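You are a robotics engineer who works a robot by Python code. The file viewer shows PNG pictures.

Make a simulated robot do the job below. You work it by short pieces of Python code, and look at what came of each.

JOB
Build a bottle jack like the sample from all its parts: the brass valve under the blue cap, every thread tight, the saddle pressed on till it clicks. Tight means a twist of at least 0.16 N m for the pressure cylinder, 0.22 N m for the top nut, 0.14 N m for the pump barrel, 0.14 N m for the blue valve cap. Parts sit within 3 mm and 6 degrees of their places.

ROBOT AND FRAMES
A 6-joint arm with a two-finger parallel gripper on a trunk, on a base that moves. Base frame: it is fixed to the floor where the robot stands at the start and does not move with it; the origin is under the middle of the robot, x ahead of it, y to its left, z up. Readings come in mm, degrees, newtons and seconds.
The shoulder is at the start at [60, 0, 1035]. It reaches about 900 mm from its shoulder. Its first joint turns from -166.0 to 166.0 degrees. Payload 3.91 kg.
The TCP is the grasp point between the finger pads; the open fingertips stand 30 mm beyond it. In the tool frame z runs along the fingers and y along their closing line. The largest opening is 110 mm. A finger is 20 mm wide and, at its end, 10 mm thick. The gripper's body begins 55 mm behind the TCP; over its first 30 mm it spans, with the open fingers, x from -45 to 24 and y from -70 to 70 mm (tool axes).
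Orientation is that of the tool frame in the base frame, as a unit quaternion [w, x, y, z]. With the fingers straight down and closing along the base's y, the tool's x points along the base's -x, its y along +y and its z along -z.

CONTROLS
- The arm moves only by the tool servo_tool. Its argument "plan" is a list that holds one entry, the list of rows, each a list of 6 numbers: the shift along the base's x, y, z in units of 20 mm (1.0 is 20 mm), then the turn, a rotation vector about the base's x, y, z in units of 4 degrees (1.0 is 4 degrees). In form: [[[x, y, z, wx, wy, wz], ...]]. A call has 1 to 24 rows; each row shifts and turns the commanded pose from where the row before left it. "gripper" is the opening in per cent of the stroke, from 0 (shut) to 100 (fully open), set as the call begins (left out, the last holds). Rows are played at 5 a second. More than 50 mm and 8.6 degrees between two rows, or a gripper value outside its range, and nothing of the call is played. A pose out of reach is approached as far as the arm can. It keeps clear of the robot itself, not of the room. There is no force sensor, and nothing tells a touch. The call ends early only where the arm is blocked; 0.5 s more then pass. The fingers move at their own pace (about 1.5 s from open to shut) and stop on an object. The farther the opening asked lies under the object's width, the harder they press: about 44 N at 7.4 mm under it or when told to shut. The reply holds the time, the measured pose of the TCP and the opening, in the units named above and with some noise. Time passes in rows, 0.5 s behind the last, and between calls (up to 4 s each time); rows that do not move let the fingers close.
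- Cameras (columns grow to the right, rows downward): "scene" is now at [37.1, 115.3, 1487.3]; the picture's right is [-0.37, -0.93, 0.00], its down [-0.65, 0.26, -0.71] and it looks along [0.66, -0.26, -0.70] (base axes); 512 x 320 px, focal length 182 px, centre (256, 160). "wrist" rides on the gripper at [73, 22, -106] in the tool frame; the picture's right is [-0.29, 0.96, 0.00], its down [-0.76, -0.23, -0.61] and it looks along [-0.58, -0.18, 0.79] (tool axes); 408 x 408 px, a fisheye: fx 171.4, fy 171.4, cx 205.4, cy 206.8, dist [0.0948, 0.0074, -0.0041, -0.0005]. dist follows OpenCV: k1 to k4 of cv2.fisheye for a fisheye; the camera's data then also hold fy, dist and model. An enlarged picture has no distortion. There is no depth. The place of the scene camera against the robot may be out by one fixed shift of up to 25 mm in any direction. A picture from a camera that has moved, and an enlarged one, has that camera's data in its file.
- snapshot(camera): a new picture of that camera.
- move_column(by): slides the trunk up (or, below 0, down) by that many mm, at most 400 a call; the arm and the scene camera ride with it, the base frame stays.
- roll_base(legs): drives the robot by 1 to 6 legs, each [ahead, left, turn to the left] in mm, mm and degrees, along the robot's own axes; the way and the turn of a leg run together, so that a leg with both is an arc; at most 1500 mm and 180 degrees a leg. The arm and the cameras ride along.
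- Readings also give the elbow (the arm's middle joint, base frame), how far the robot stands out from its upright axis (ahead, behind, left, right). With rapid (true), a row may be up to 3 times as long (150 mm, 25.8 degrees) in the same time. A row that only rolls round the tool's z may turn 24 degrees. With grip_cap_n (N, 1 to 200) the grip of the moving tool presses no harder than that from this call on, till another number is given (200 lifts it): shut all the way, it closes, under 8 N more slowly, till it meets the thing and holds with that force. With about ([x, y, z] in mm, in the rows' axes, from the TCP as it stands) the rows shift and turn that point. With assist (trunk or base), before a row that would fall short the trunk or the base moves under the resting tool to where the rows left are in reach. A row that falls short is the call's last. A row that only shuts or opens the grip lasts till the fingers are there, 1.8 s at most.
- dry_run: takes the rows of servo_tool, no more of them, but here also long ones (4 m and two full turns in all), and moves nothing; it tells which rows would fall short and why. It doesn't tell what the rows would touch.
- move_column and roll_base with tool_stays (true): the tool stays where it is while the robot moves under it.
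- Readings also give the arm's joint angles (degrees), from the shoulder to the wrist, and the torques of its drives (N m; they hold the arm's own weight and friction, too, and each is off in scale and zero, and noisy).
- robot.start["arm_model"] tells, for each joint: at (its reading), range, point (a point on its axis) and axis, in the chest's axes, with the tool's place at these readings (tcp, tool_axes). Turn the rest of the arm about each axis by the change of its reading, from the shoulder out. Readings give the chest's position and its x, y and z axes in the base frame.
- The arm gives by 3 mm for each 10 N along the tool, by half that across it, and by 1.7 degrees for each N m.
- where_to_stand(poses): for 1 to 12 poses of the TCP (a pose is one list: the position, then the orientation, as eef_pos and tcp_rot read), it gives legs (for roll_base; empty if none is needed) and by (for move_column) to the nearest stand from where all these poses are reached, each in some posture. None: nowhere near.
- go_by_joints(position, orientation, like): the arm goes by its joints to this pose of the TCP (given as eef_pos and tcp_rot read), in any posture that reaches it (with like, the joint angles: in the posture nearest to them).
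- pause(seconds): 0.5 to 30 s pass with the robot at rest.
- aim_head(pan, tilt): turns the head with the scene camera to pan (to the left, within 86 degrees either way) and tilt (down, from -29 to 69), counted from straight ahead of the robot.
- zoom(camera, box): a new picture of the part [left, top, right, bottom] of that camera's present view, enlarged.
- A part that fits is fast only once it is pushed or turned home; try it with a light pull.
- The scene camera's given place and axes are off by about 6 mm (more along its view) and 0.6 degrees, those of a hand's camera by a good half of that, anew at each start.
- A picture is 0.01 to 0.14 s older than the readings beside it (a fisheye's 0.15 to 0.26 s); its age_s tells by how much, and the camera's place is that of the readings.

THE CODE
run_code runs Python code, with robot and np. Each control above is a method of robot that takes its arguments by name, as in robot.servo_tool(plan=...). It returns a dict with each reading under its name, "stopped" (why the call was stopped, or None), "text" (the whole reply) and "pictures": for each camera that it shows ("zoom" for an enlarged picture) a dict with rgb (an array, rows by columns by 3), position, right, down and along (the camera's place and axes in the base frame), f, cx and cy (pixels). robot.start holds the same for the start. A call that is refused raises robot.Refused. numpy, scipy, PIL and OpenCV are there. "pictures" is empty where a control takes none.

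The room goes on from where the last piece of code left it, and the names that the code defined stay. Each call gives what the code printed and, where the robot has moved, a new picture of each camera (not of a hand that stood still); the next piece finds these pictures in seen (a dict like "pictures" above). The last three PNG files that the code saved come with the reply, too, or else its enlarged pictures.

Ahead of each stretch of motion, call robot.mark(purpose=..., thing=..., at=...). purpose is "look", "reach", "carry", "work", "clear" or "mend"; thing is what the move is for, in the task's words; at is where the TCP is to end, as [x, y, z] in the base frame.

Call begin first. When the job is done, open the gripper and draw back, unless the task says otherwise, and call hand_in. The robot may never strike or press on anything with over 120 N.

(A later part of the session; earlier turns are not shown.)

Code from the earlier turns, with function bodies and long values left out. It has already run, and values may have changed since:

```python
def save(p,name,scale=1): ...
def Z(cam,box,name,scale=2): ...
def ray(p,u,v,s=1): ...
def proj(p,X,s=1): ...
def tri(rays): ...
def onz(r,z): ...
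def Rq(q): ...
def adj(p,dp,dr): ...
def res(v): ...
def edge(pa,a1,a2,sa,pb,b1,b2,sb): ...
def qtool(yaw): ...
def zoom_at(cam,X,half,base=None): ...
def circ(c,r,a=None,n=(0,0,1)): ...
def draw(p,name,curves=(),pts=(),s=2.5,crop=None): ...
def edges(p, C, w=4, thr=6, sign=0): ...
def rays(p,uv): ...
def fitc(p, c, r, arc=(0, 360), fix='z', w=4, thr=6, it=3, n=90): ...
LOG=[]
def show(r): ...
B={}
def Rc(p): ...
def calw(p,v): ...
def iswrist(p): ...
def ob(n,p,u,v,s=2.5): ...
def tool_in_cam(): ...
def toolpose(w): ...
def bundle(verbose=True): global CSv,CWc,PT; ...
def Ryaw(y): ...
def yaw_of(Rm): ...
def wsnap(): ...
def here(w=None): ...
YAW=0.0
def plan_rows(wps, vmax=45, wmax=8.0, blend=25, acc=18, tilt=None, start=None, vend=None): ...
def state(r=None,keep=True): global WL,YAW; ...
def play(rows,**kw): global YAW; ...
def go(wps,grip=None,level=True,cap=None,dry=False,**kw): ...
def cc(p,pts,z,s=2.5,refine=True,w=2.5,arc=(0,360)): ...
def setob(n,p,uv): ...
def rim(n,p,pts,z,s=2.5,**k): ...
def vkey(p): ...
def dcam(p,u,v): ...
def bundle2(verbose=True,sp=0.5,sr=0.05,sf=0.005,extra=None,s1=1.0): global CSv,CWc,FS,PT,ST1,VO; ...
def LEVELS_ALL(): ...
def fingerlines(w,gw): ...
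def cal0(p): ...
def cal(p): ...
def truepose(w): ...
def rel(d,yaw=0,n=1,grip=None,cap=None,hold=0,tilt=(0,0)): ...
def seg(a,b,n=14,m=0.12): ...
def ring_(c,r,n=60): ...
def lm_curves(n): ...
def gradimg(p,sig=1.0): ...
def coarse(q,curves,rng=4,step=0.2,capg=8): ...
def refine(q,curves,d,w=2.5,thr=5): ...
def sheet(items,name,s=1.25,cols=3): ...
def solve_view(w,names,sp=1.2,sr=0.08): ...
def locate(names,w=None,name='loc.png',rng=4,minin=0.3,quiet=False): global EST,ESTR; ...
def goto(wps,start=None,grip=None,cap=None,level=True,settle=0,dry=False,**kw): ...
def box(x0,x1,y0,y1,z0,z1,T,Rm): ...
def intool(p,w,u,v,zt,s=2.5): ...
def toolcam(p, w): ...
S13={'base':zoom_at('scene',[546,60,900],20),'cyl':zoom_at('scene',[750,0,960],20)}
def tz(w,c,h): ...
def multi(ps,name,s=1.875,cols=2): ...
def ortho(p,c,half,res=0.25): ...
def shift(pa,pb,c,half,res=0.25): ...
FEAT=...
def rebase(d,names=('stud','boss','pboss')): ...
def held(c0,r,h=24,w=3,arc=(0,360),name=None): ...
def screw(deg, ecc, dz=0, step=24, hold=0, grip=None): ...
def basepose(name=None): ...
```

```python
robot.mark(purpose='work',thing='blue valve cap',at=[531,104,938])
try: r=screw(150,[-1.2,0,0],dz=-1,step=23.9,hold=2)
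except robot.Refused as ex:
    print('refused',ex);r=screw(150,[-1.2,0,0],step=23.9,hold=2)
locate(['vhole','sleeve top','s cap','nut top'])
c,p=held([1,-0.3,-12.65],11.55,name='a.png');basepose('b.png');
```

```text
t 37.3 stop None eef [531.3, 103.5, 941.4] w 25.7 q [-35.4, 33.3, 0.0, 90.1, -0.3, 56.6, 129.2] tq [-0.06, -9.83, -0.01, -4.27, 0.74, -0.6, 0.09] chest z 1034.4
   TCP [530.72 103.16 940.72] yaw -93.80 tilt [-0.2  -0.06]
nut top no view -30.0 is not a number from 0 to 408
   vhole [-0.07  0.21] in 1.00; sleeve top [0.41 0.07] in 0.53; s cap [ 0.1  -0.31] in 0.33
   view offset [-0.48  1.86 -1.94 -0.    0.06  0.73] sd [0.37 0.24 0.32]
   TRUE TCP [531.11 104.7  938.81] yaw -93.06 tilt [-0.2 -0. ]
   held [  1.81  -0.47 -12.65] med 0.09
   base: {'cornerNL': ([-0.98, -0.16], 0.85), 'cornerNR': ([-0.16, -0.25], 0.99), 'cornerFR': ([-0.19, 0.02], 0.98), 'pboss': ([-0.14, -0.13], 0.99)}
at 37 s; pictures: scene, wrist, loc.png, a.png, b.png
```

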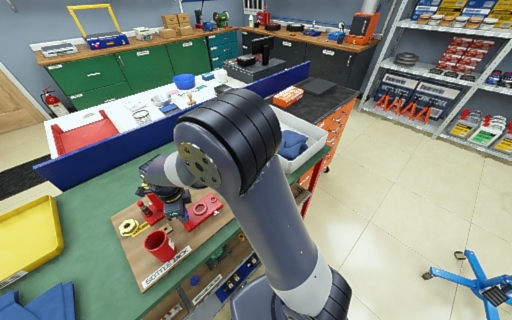

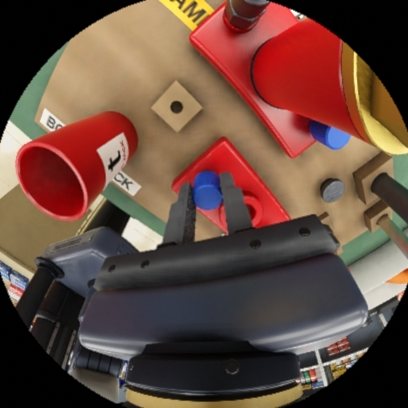

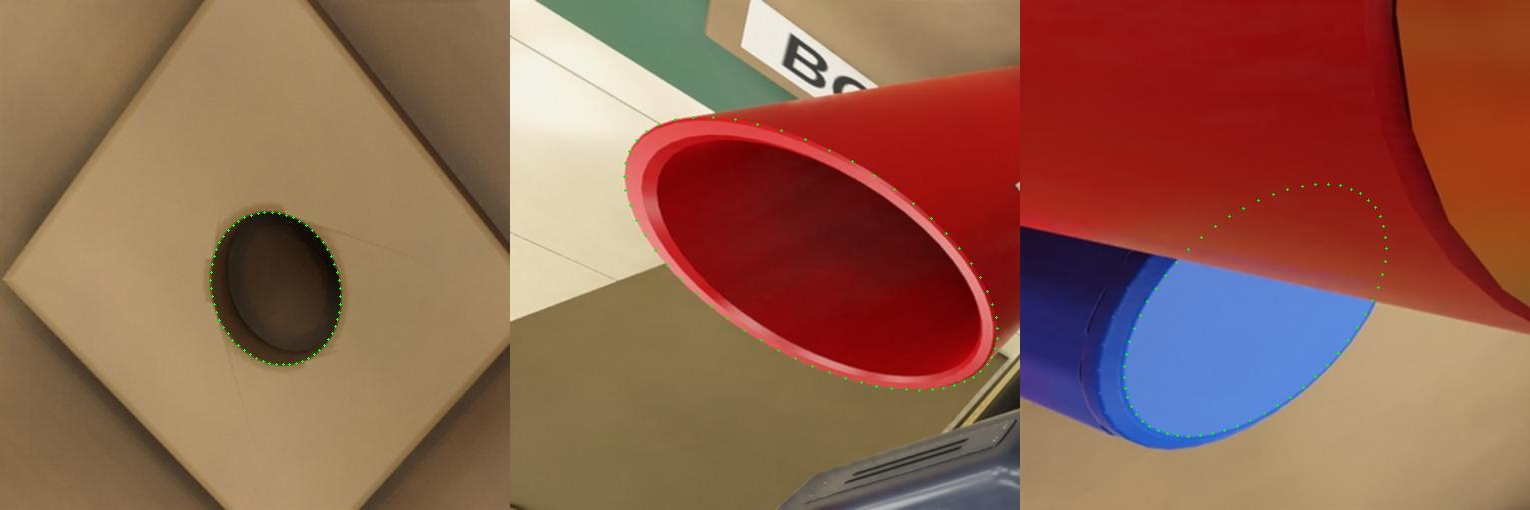

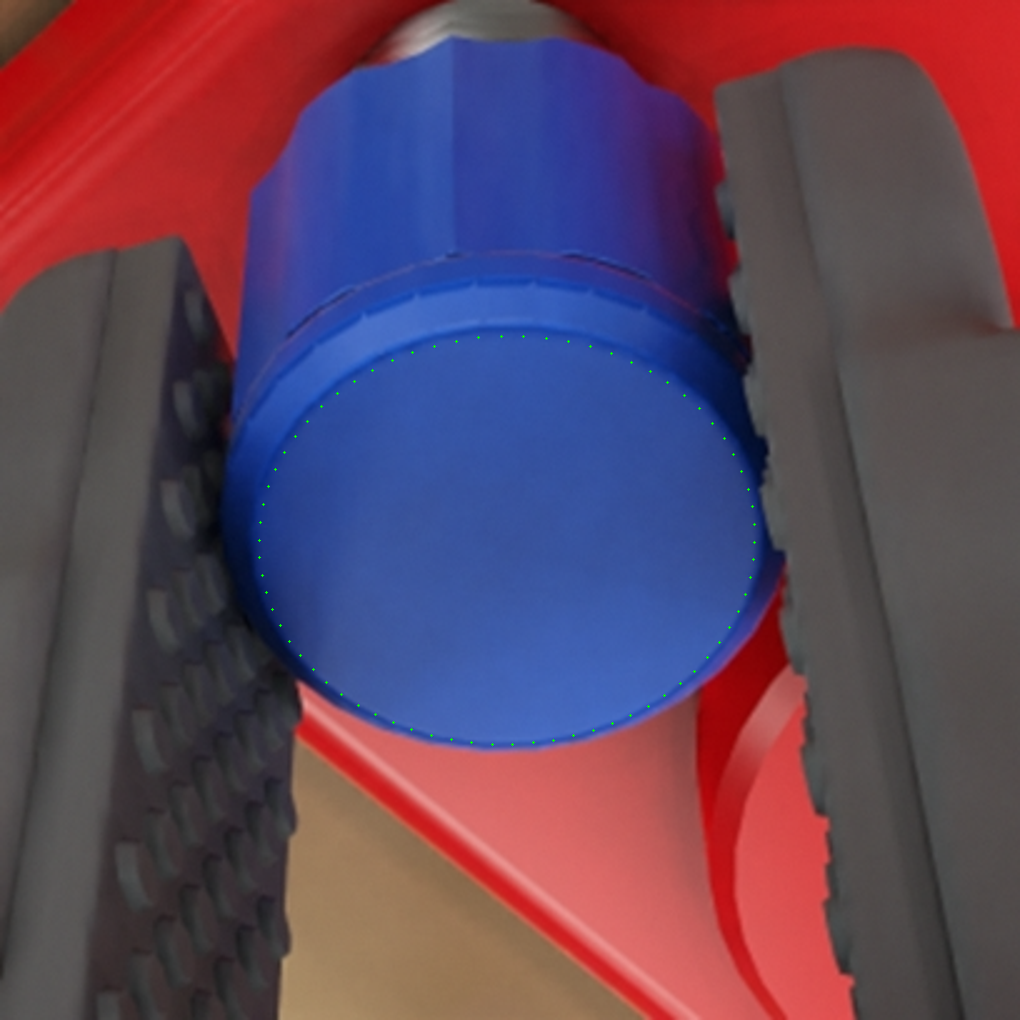

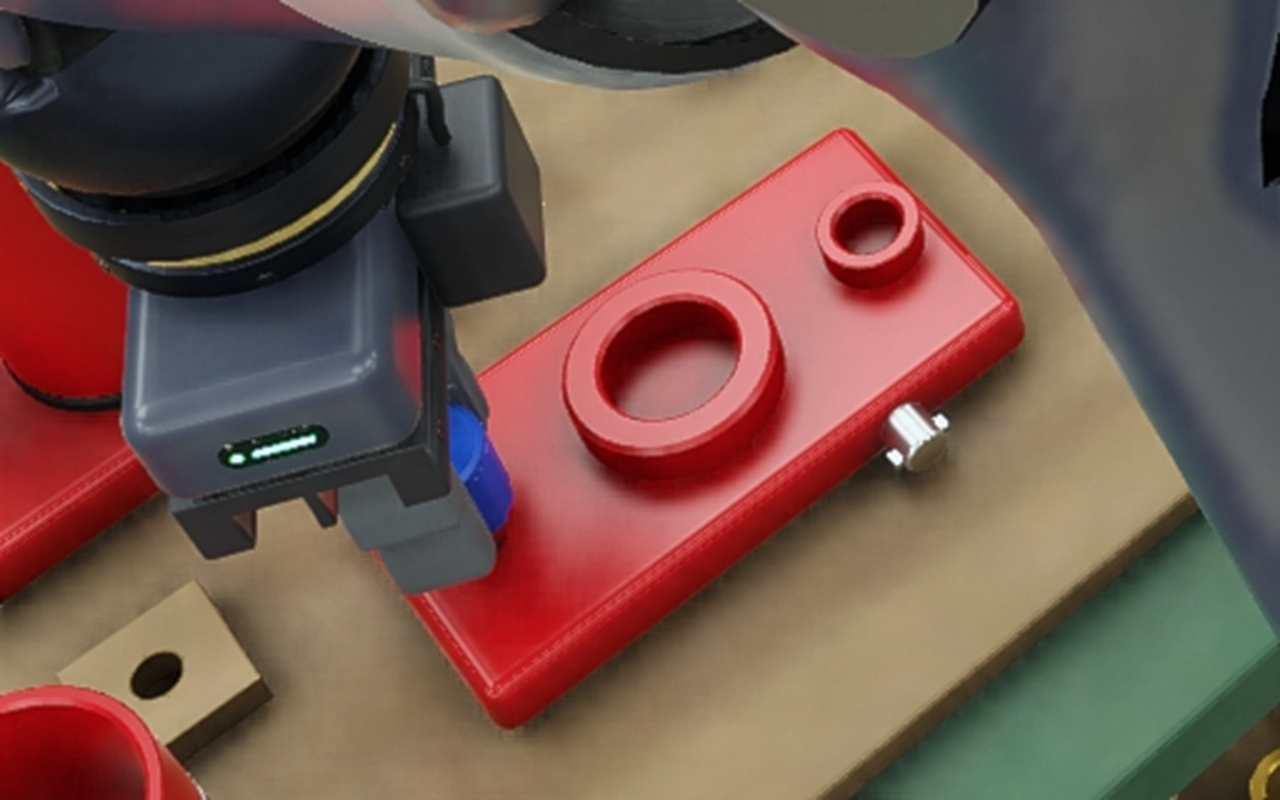

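```python
def rewind(deg,grip,shift=(0,0,0),step=23.9):
    n=int(np.ceil(abs(deg)/step));rows=np.zeros((n+2,6));w=np.ones(n+1);w[-1]=0.15;w/=w.sum()
    if deg*w[0]>23.95: raise ValueError
    rows[1:,5]=deg*w/4;rows[1:,:3]=np.outer(w,shift)/20
    r=play(rows,gripper=grip/1.1);state(r);return r
robot.mark(purpose='work',thing='blue valve cap',at=[531,104,939])
r=rewind(294,34,shift=Ryaw(YAW)@np.array([-1.2,0,0])+[0,0,3.5])
w20=WL
locate(['s cap','vhole','boss','pboss'],name=None)
W20={'cap':tz(w20,[0,0,22],22),'scap':zoom_at('wrist',PT['s cap'],18,w20)}
def topfit(p,c,r,w=4,arc=(0,360)):
    q=cal(p);d,sc=coarse(q,[ring_(np.array(c,float),r)],3,0.15);c2,r2,e,m=fitc(q,np.array(c)+d,r,fix='z',w=w,arc=arc);return c2,r2,m,q
c1,r1,m,q1=topfit(W20['cap'],[531,104,926.3],11.5);print('mine',c1,r1,m)
c2,r2,m,q2=topfit(W20['scap'],PT['s cap'],11.45);print('sample',c2,r2,m)
sheet([(q1,[circ(c1,r1)]),(q2,[circ(c2,r2)])],'a.png',s=1.875)
```

```text
t 41.6 stop None eef [530.3, 104.5, 939.3] w 33.8 q [-35.4, 33.2, 0.0, 90.3, -0.2, 56.6, -164.5] tq [1.65, -13.23, 0.09, -6.36, 0.12, -0.04, 0.03] chest z 1034.3
   TCP [529.41 103.69 939.36] yaw 200.03 tilt [-0.32  0.1 ]
   s cap [ 0.38 -0.14] in 0.50; vhole [-0.06  0.03] in 1.00; boss [-0.04 -0.08] in 0.69; pboss [0.21 0.11] in 0.28
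   view offset [ 0.81  0.44 -1.36 -0.01 -0.01  0.17] sd [0.25 0.29 0.23]
   TRUE TCP [530.27 103.87 937.98] yaw -159.79 tilt [-0.33  0.08]
mine [530.12 104.09 926.3 ] 11.799938297221802 0.02747129502816925
sample [649.93 125.24 924.11] 11.551667894179845 0.04424912008393278
at 42 s; pictures: scene, wrist, a.png
```

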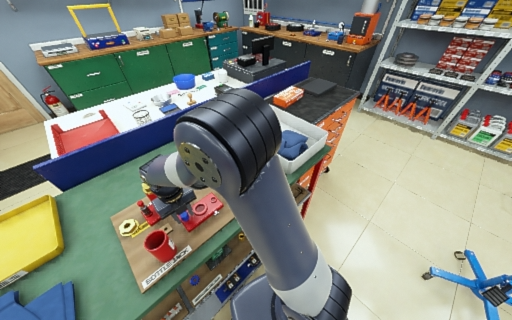

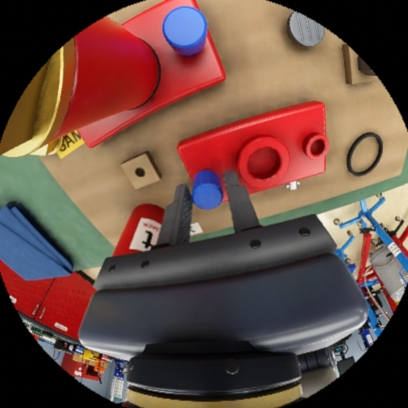

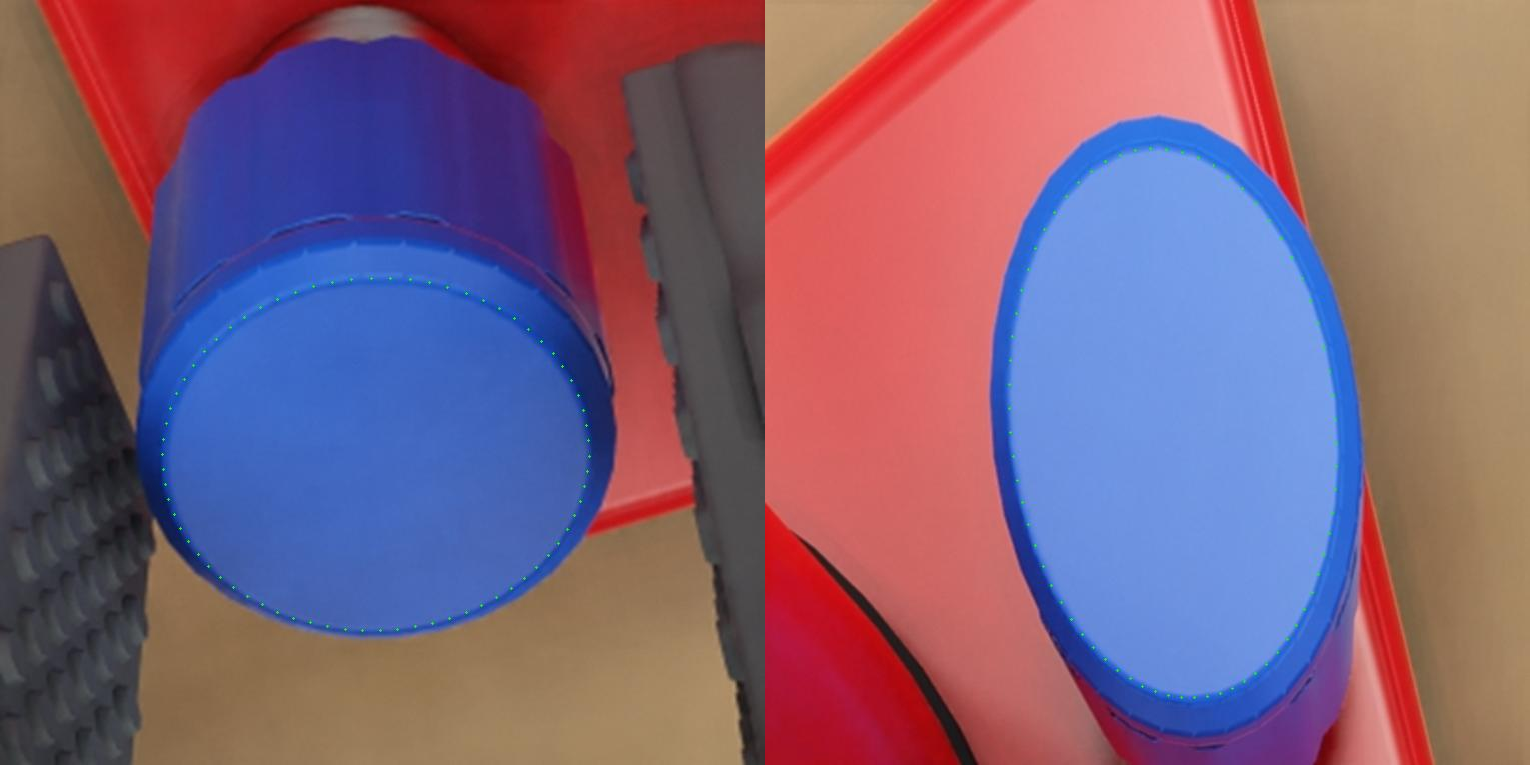

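```python
S20=basepose()
def silfit(p,c,r,arc,w=3):
    q=cal0(p) if not iswrist(p) else cal(p)
    d,sc=coarse(q,[circ(c,r,np.radians(np.linspace(*arc,40)))],2.5,0.15);c2,r2,e,m=fitc(q,np.array(c)+d,r,fix='none',w=w,arc=arc);return c2,q
ca,qa=silfit(S20,[531,104,927],11.6,(0,360));cb,qb=silfit(S13['base'],PT['s cap'],11.6,(0,360))
def rr(q,c): return ray(q,*proj(q,c))
print('mine',tri([rr(qa,ca),rr(q1,c1)]),'sample',tri([rr(qb,cb),rr(q2,c2)]))
draw(qa,'a.png',[circ(ca,11.6)],s=5,crop=(600,600,1300,1300));draw(qb,'b.png',[circ(cb,11.6)],s=5,crop=(300,0,1000,500))
```

```text
base: {'cornerNL': ([-0.96, -0.19], 0.85), 'cornerNR': ([-0.06, -0.27], 0.99), 'cornerFR': ([-0.09, 0.02], 0.98), 'pboss': ([-0.04, -0.17], 0.99)}
mine (array([530.52, 103.82, 926.75]), [0.3, 0.3]) sample (array([649.16, 124.82, 926.59]), [0.2, 0.2])
at 42 s; pictures: a.png, b.png
```

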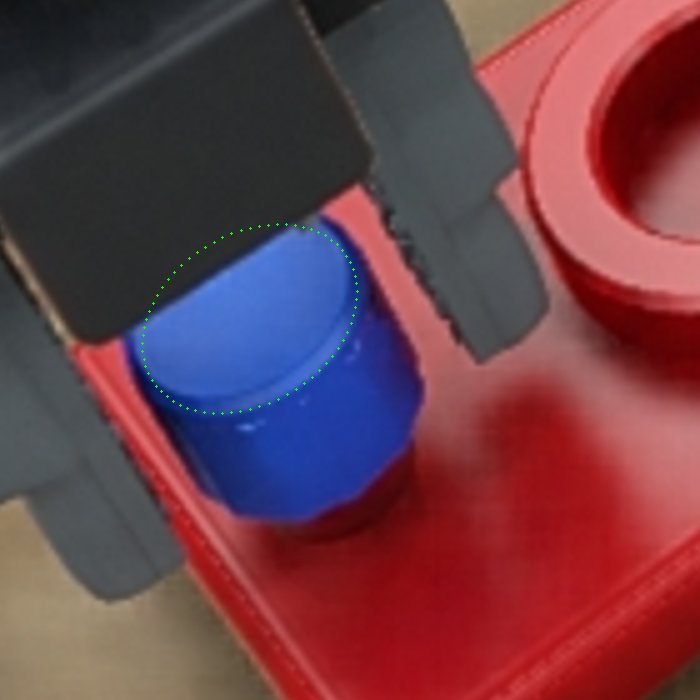

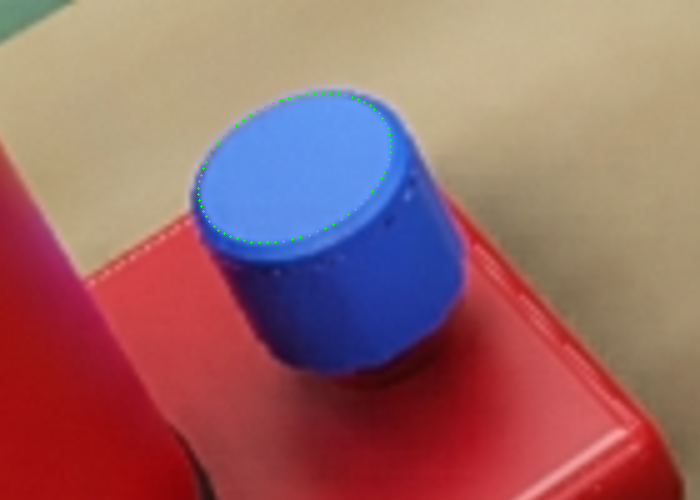

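```python
def base_turn(ref,feats=('cornerNR','cornerFR','pboss')):
    p=zoom_at('scene',[546,60,900],20);o=[shift(ref,p,FEAT[n],10) for n in feats]
    return max(np.linalg.norm(v[0]) if v[1]>0.8 else 9 for v in o),p
def feel(total,ref,step=47.5,ecc=(0,0,0),dz=0,tmax=0.17,feats=('cornerNR','cornerFR','pboss')):
    done=0
    while done<total-1:
        d=min(step,total-done);n=int(np.ceil(d/23.9));rows=np.zeros((n,6));rows[:,5]=-d/n/4;rows[:,2]=dz*d/360/20/n
        a=dict(about=(Ryaw(YAW)@np.array(ecc,float)).round(3).tolist()) if np.any(ecc) else {}
        r=play(rows,**a);LOG.append(r);done+=d;mv,p=base_turn(ref,feats);tq=r['joint torques']
        print('turned %.0f'%done,'t',r['t'],'z',r['eef_pos'][2],'q7',r['joint angles'][6],'tq',tq,'base moved %.2f'%mv)
        if r['stopped'] or abs(tq[6])>tmax or mv>0.8: break
    state();return done
robot.mark(purpose='work',thing='blue valve cap',at=[531,104,937])
rows=np.zeros((2,6));rows[1,:3]=np.array([0.4,0.1,-2.5])/20
r=play(rows,gripper=23.2/1.1);state(r)
feel(290,S20,dz=-1.6)
c,p=held([0,-0.3,-11],11.7,name='a.png')
```

```text
t 42.4 stop None eef [530.4, 104.3, 939.6] w 25.9 q [-35.2, 33.2, 0.0, 90.5, 0.1, 56.2, -164.8] tq [2.97, -10.06, 0.03, -5.31, -0.34, -0.51, 0.0] chest z 1034.5
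   TCP [529.95 105.66 938.67] yaw 199.98 tilt [ 0.12 -0.09]
turned 48 t 43.3 z 940.7 q7 -117.6 tq [2.46, -10.6, -0.02, -5.69, -0.48, -0.35, 0.06] base moved 0.04
turned 95 t 44.1 z 939.6 q7 -70.1 tq [2.72, -10.68, 0.0, -5.44, -0.33, -0.26, 0.05] base moved 0.13
turned 142 t 45.0 z 940.6 q7 -22.7 tq [3.18, -11.16, 0.03, -3.14, -0.26, 0.47, 0.07] base moved 0.13
turned 190 t 45.8 z 939.5 q7 24.9 tq [2.14, -11.41, -0.07, -4.12, 0.05, 0.07, 0.08] base moved 0.07
turned 238 t 46.6 z 939.5 q7 72.5 tq [1.1, -10.81, -0.04, -4.88, 0.59, 0.12, 0.05] base moved 0.09
turned 285 t 47.4 z 939.0 q7 120.1 tq [-0.08, -11.01, -0.01, -5.67, 0.56, -0.4, 0.07] base moved 0.02
turned 290 t 48.0 z 939.0 q7 125.0 tq [1.05, -11.61, 0.05, -5.64, 0.54, -0.79, 0.06] base moved 0.13
   TCP [530.03 103.33 937.05] yaw -89.55 tilt [-0.27  0.02]
   held [  0.03  -0.37 -11.  ] med 0.07
at 48 s; pictures: scene, wrist, a.png
```

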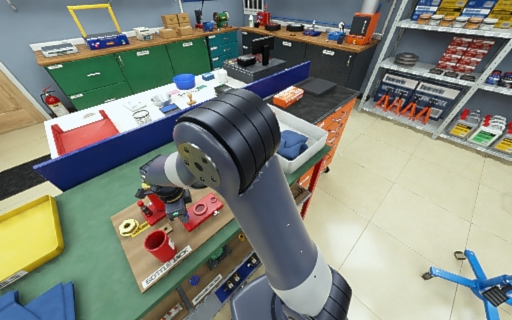

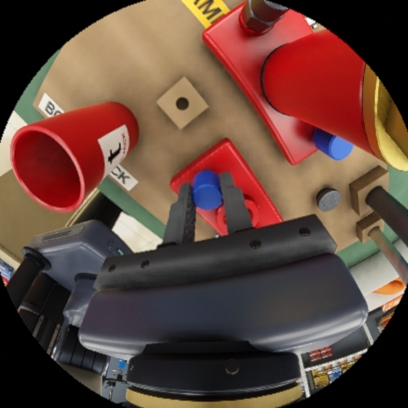

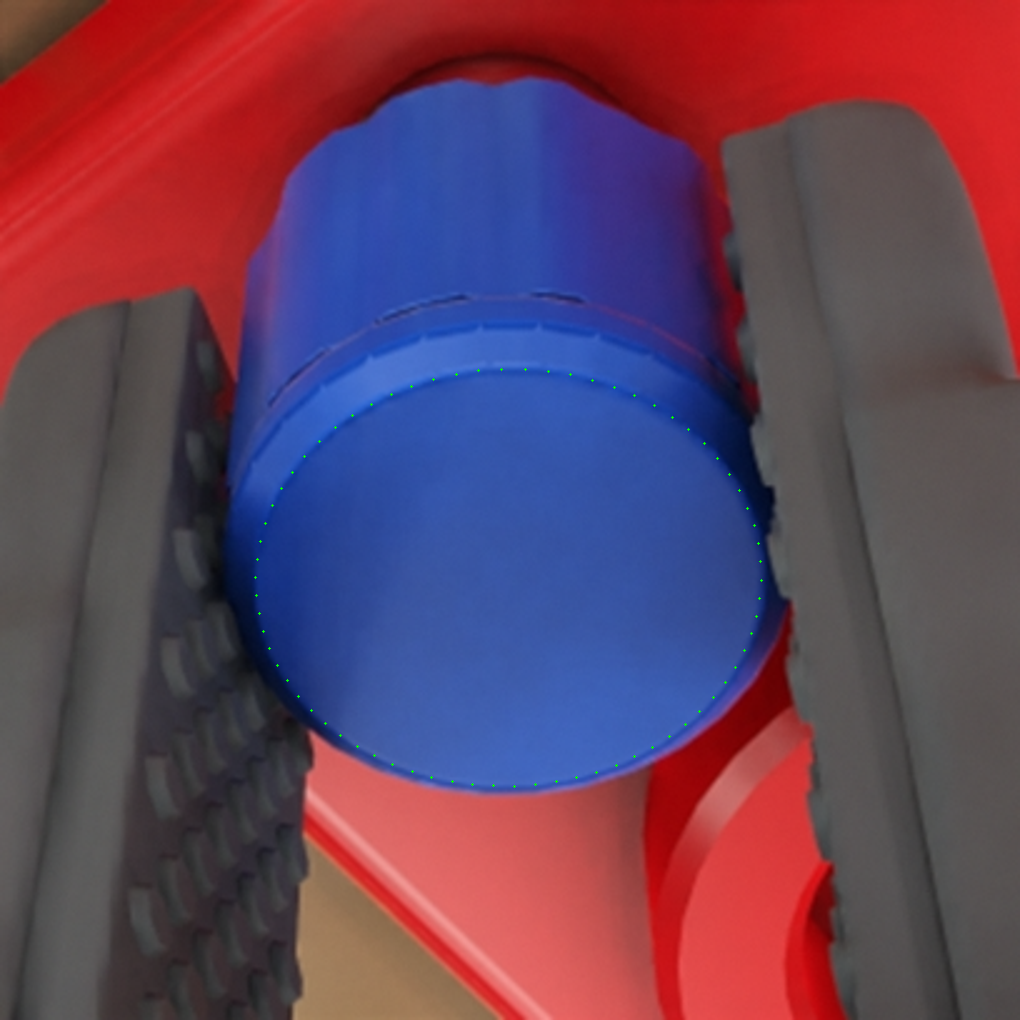

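```python
robot.mark(purpose='work',thing='blue valve cap',at=[531,104,938])
r=rewind(200-YAW,34,shift=[0,0,2.5])
w21=WL
locate(['s cap','vhole','boss','pboss'],name=None)
W21={'cap':tz(w21,[0,0,22],22)}
c1b,r1,m,q1b=topfit(W21['cap'],[531,104,926.3],11.7);print('mine at z=926.3',c1b,r1,m,'before',c1)
S21=basepose()
draw(cal0(S21),'a.png',[circ([531,103.9,z],r) for z,r in[(926.3,11.6),(901.3,13),(889,9)]],s=5,crop=(600,600,1300,1300))
draw(cal0(S13['base']),'b.png',[circ([649.2,124.8,z],r) for z,r in[(926.3,11.6),(901.3,13),(889,9)]],s=5,crop=(300,0,1000,500))
draw(q1b,'c.png',[circ([531,103.9,z],r) for z,r in[(926.3,11.6),(901.3,13),(889,9)]])
```

```text
t 51.6 stop None eef [533.1, 104.0, 937.4] w 33.9 q [-35.0, 33.6, 0.0, 90.1, 0.4, 56.5, -164.8] tq [1.83, -13.38, 0.02, -6.04, 0.19, -0.07, 0.07] chest z 1034.3
   TCP [532.24 103.5  937.25] yaw 199.74 tilt [0.13 0.34]
   s cap [ 0.14 -0.23] in 0.48; vhole [-0.08  0.05] in 1.00; boss [-0.06 -0.04] in 0.82; pboss [0.11 0.3 ] in 0.32
   view offset [-0.37  0.83 -0.51 -0.09 -0.02  0.01] sd [0.24 0.36 0.22]
   TRUE TCP [531.91 104.16 936.72] yaw -160.25 tilt [0.05 0.32]
mine at z=926.3 [530.4  103.88 926.3 ] 11.739974732850396 0.06407280273851779 before [530.12 104.09 926.3 ]
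   base: {'cornerNL': ([-0.88, -0.21], 0.83), 'cornerNR': ([-0.06, -0.29], 0.99), 'cornerFR': ([-0.05, -0.02], 0.98), 'pboss': ([-0.04, -0.2], 0.99)}
at 52 s; pictures: scene, wrist, a.png, b.png, c.png
```

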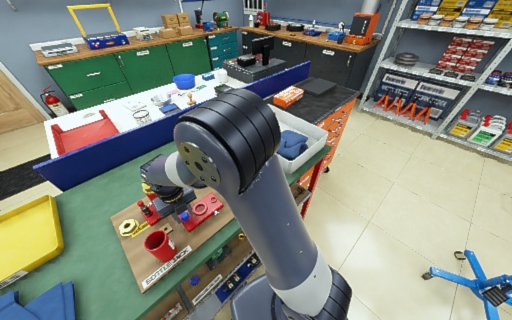

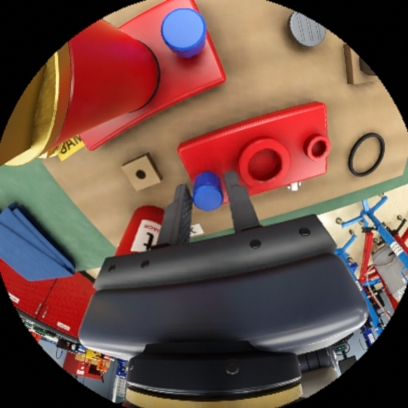

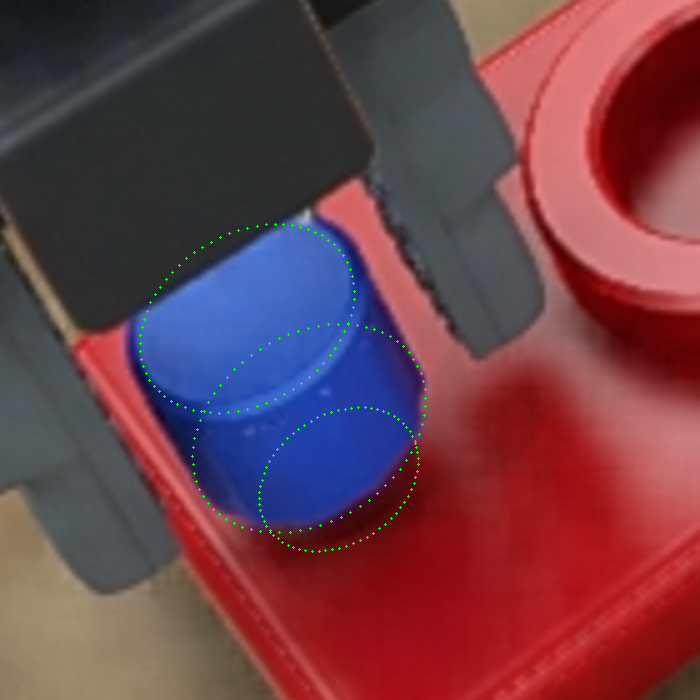

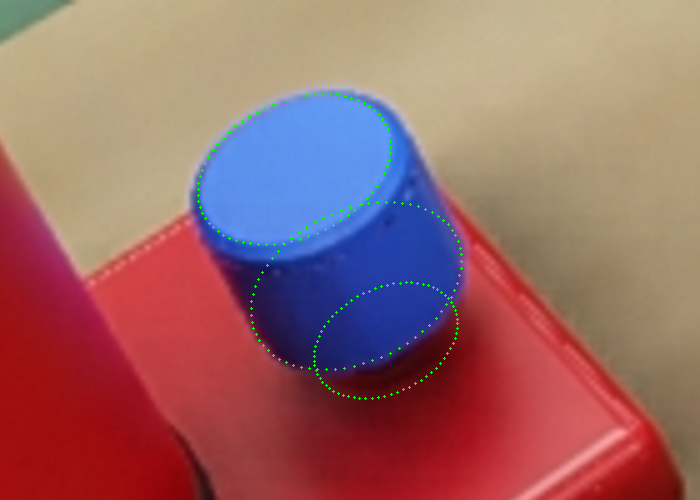

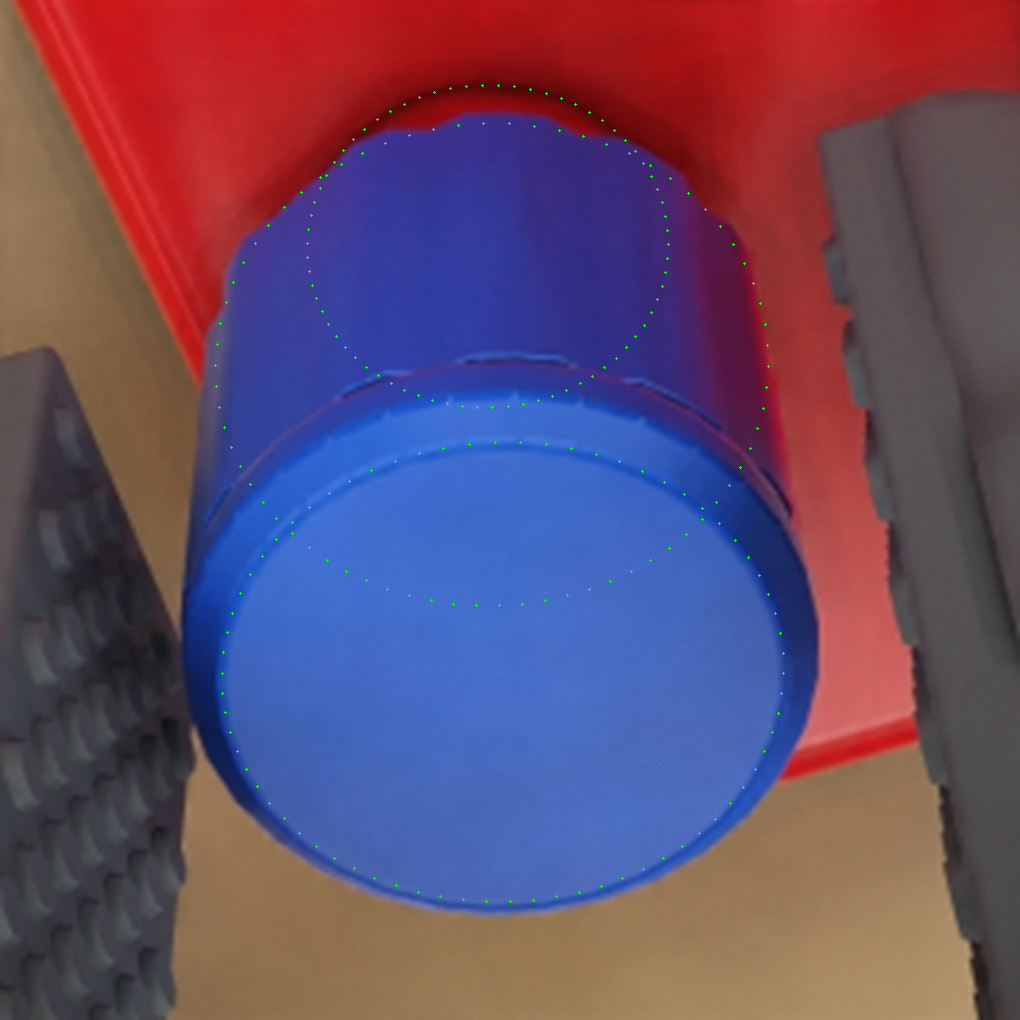

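```python
robot.mark(purpose='work',thing='blue valve cap',at=[531,104,936])
rows=np.zeros((2,6));rows[1,:3]=np.array([-0.3,0,-2.5])/20
r=play(rows,gripper=23.2/1.1);state(r)
done=feel(285,S21,dz=-1.5,ecc=(0,-0.3,0),tmax=0.14)
c,p=held([0,-0.3,-11],11.7,name='a.png')
```

```text
t 52.5 stop None eef [533.1, 104.2, 937.7] w 26.1 q [-35.1, 33.6, 0.0, 90.0, 0.2, 56.5, -164.6] tq [1.02, -10.37, 0.09, -4.41, 0.47, 0.11, -0.01] chest z 1034.5
   TCP [532.27 103.59 937.46] yaw 199.71 tilt [0.05 0.27]
turned 48 t 53.4 z 937.5 q7 -117.2 tq [0.98, -11.35, 0.05, -4.44, 0.51, -0.03, 0.06] base moved 0.16
turned 95 t 54.2 z 938.5 q7 -69.5 tq [0.86, -11.16, 0.1, -4.64, 0.44, 0.05, 0.06] base moved 0.09
turned 142 t 55.0 z 938.3 q7 -21.7 tq [0.12, -10.11, 0.06, -4.88, 0.59, -0.54, 0.04] base moved 0.10
turned 190 t 55.8 z 937.9 q7 25.8 tq [1.35, -10.83, -0.07, -6.04, 0.25, -0.46, 0.06] base moved 0.06
turned 238 t 56.7 z 937.7 q7 72.9 tq [1.82, -11.26, -0.08, -4.79, 0.04, -0.39, 0.06] base moved 0.04
turned 285 t 57.5 z 937.4 q7 120.1 tq [1.81, -11.05, -0.01, -4.88, 0.0, -0.18, 0.07] base moved 0.12
   TCP [531.3  104.56 936.09] yaw -84.99 tilt [-0.09  0.26]
   held [  1.64  -0.43 -11.  ] med 0.09
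at 58 s; pictures: scene, wrist, a.png
```

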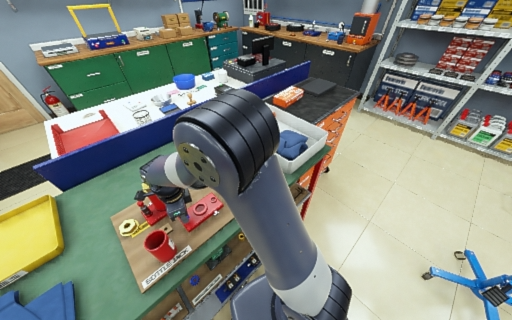

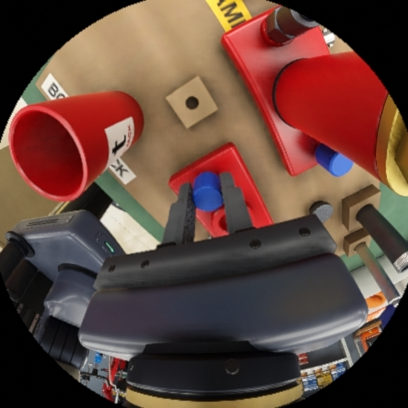

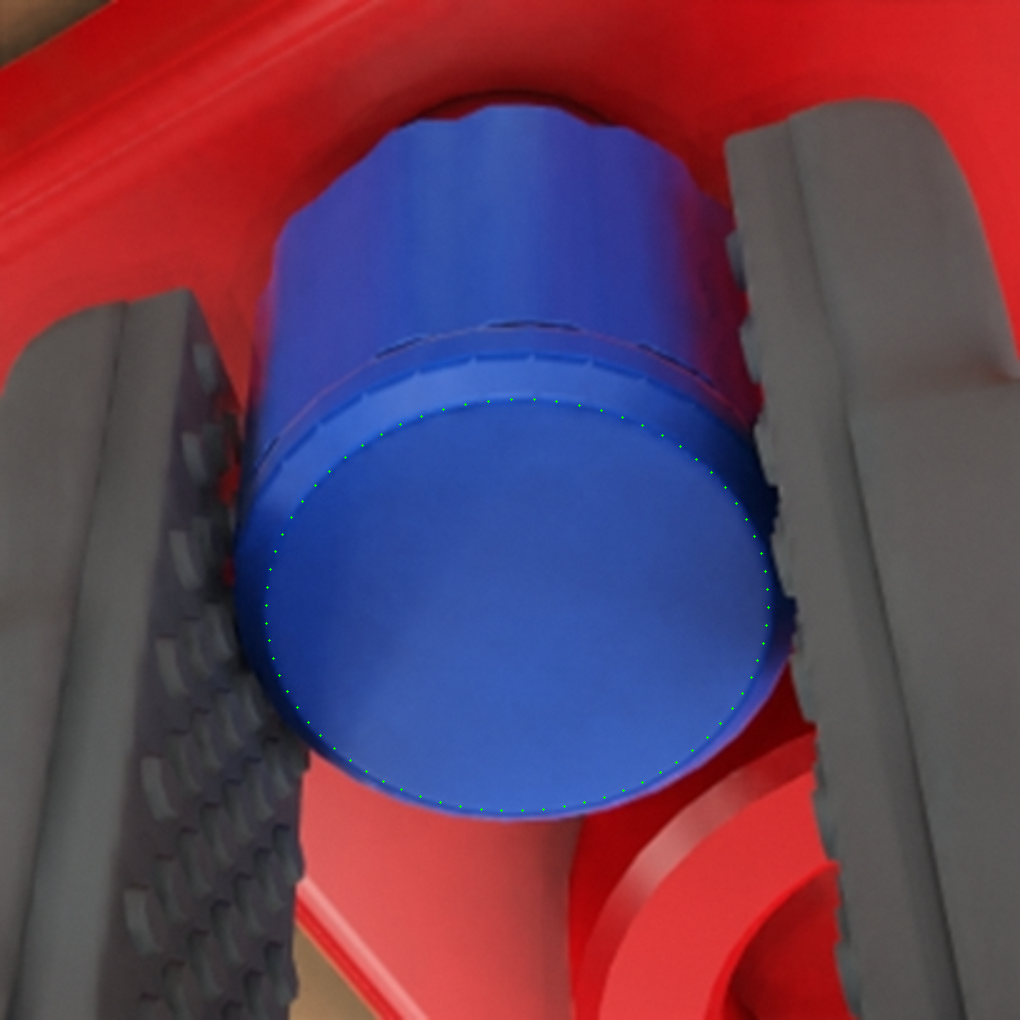

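```python
robot.mark(purpose='work',thing='blue valve cap',at=[531,104,935])
r=rewind(200-YAW,34,shift=[0,0,2.5])
w22=WL;locate(['s cap','vhole','boss','pboss'],name=None)
S22=basepose()
draw(cal0(S22),'b.png',[circ([531,103.9,z],r) for z,r in[(926.3,11.6),(901.3,13),(889,9)]],s=5,crop=(600,600,1300,1300))
rows=np.zeros((2,6));rows[1,:3]=np.array([-0.3,0,-2.5])/20
r=play(rows,gripper=23.2/1.1);state(r)
c,p=held([0,-0.3,-11],11.7,name='c.png')
done=feel(285,S22,dz=-1.5,ecc=(0,-0.3,0),tmax=0.13)
c,p=held([0,-0.3,-11],11.7,name='a.png')
```

```text
t 61.0 stop None eef [530.8, 103.9, 936.7] w 34.3 q [-35.1, 33.8, 0.0, 90.2, 0.2, 56.3, -164.9] tq [1.34, -13.54, 0.05, -6.5, 0.03, 0.07, 0.06] chest z 1034.3
   TCP [530.8  104.86 934.72] yaw 199.91 tilt [0.01 0.31]
   s cap [0.06 0.02] in 0.63; vhole [-0.04 -0.07] in 1.00; boss [-0.06  0.05] in 0.72; pboss [0.15 0.11] in 0.33
   view offset [ 1.12 -1.28  0.37 -0.02 -0.01 -0.02] sd [0.23 0.23 0.19]
   TRUE TCP [531.95 103.56 935.07] yaw -160.10 tilt [-0.01  0.3 ]
   base: {'cornerNL': ([-0.87, -0.06], 0.84), 'cornerNR': ([0.04, -0.14], 0.99), 'cornerFR': ([-0.04, 0.08], 0.98), 'pboss': ([0.01, -0.08], 0.99)}
t 61.8 stop None eef [530.7, 104.4, 937.1] w 25.9 q [-35.2, 33.8, 0.0, 90.1, 0.1, 56.3, -164.7] tq [0.35, -11.06, 0.07, -4.58, 0.42, -0.01, 0.04] chest z 1034.4
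   TCP [530.68 105.3  935.07] yaw 199.85 tilt [-0.06  0.27]
   held [  2.4   -0.65 -11.  ] med 0.11
turned 48 t 62.6 z 936.9 q7 -117.3 tq [0.8, -11.06, -0.04, -4.75, 0.3, 0.11, 0.08] base moved 0.19
turned 95 t 63.5 z 936.6 q7 -69.4 tq [0.84, -12.44, -0.01, -4.92, 0.38, -0.01, 0.06] base moved 0.17
turned 142 t 64.2 z 936.0 q7 -21.9 tq [0.08, -12.19, -0.01, -5.67, 0.48, -0.45, 0.02] base moved 0.30
turned 190 t 65.0 z 935.8 q7 25.8 tq [0.44, -12.62, 0.0, -5.58, 0.67, -0.46, 0.1] base moved 0.10
turned 238 t 66.0 z 934.6 q7 73.2 tq [0.65, -12.49, 0.0, -6.3, 0.58, -0.32, 0.14] base moved 0.14
   TCP [530.7  104.96 933.5 ] yaw -37.36 tilt [-0.32 -0.19]
   held [  2.74  -0.71 -11.  ] med 0.09
at 66 s; pictures: scene, wrist, b.png, c.png, a.png
```

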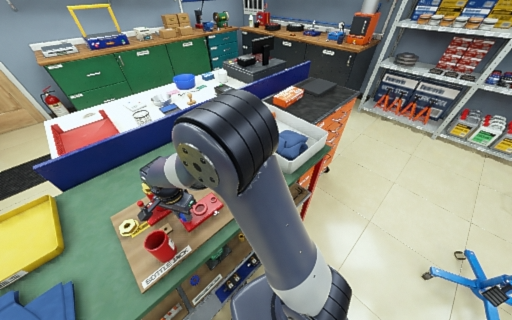

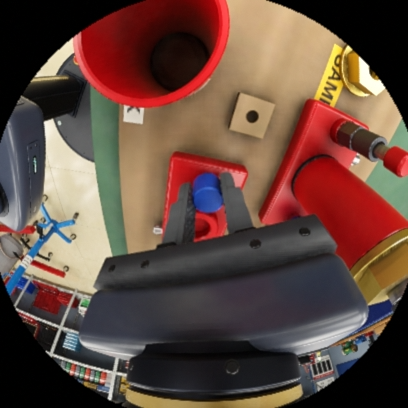

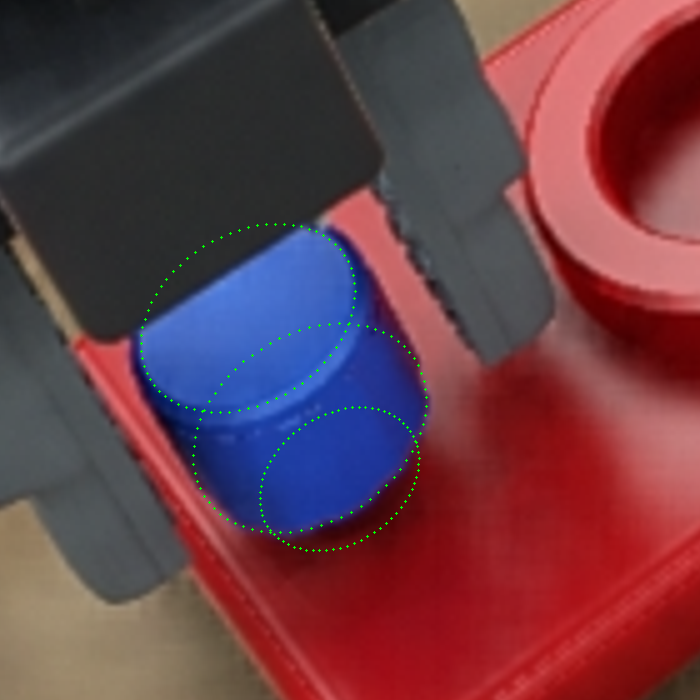

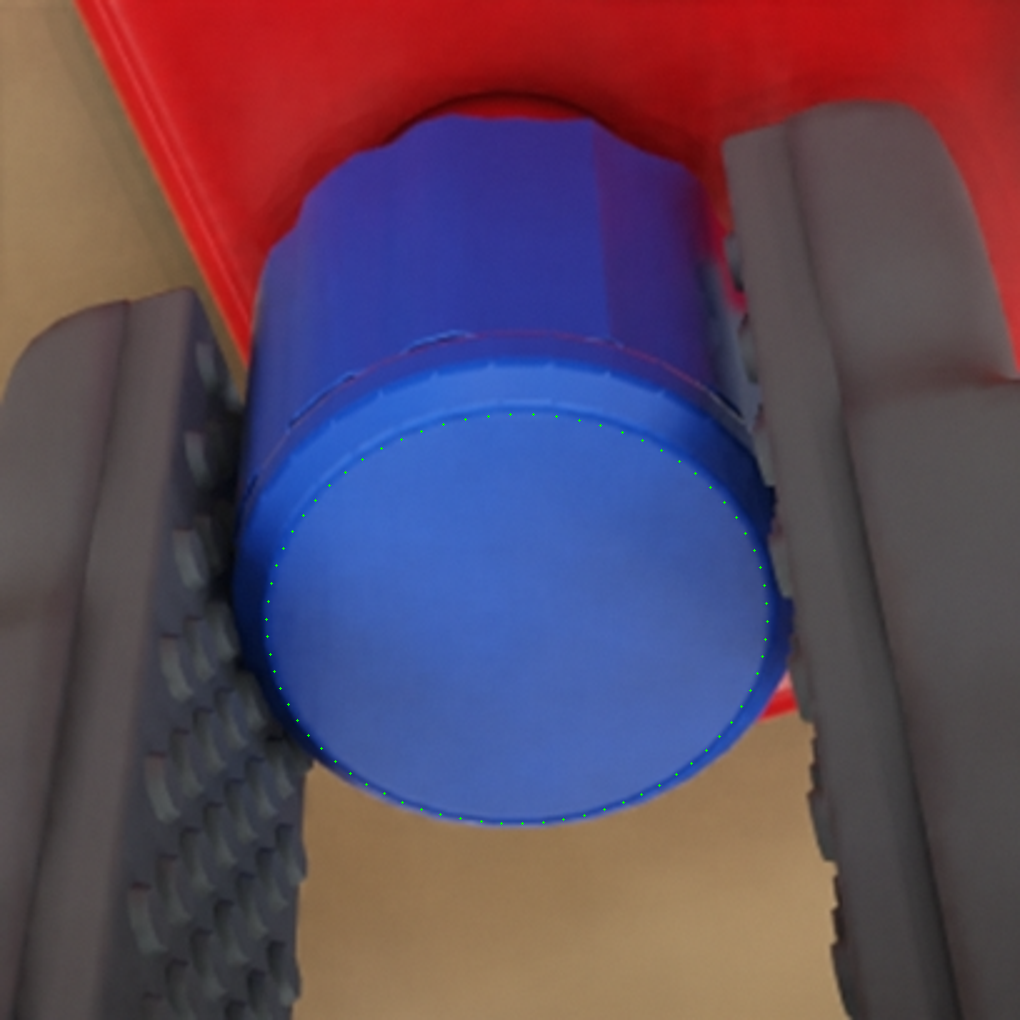

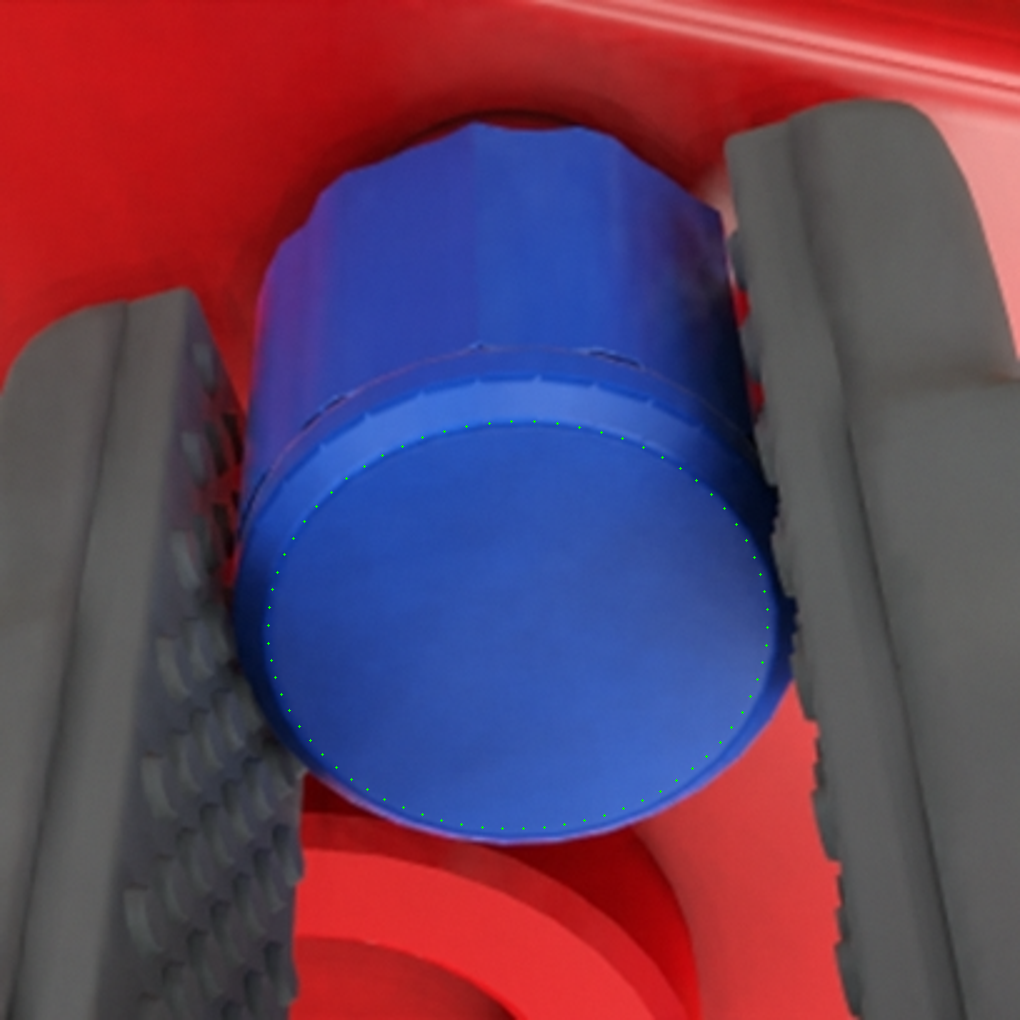

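```python
robot.mark(purpose='work',thing='blue valve cap',at=[531,104,934])
rows=np.zeros((3,6));rows[1,2]=-2.5/20;rows[2,5]=-6/4
r=play(rows,gripper=19.8/1.1);state(r);print('base moved',base_turn(S22)[0])
c,p=held([2,-0.3,-11],11.7,name='a.png')
```

```text
t 67.3 stop None eef [531.0, 103.8, 934.4] w 25.5 q [-35.4, 33.9, 0.0, 90.4, -0.3, 55.7, 79.2] tq [0.45, -11.23, -0.04, -4.46, 0.52, -0.05, 0.11] chest z 1034.4
   TCP [531.73 103.9  932.87] yaw -43.57 tilt [-0.21 -0.19]
base moved 0.2072072508308328
   held [  3.63  -0.95 -11.  ] med 0.10
at 67 s; pictures: scene, wrist, a.png
```

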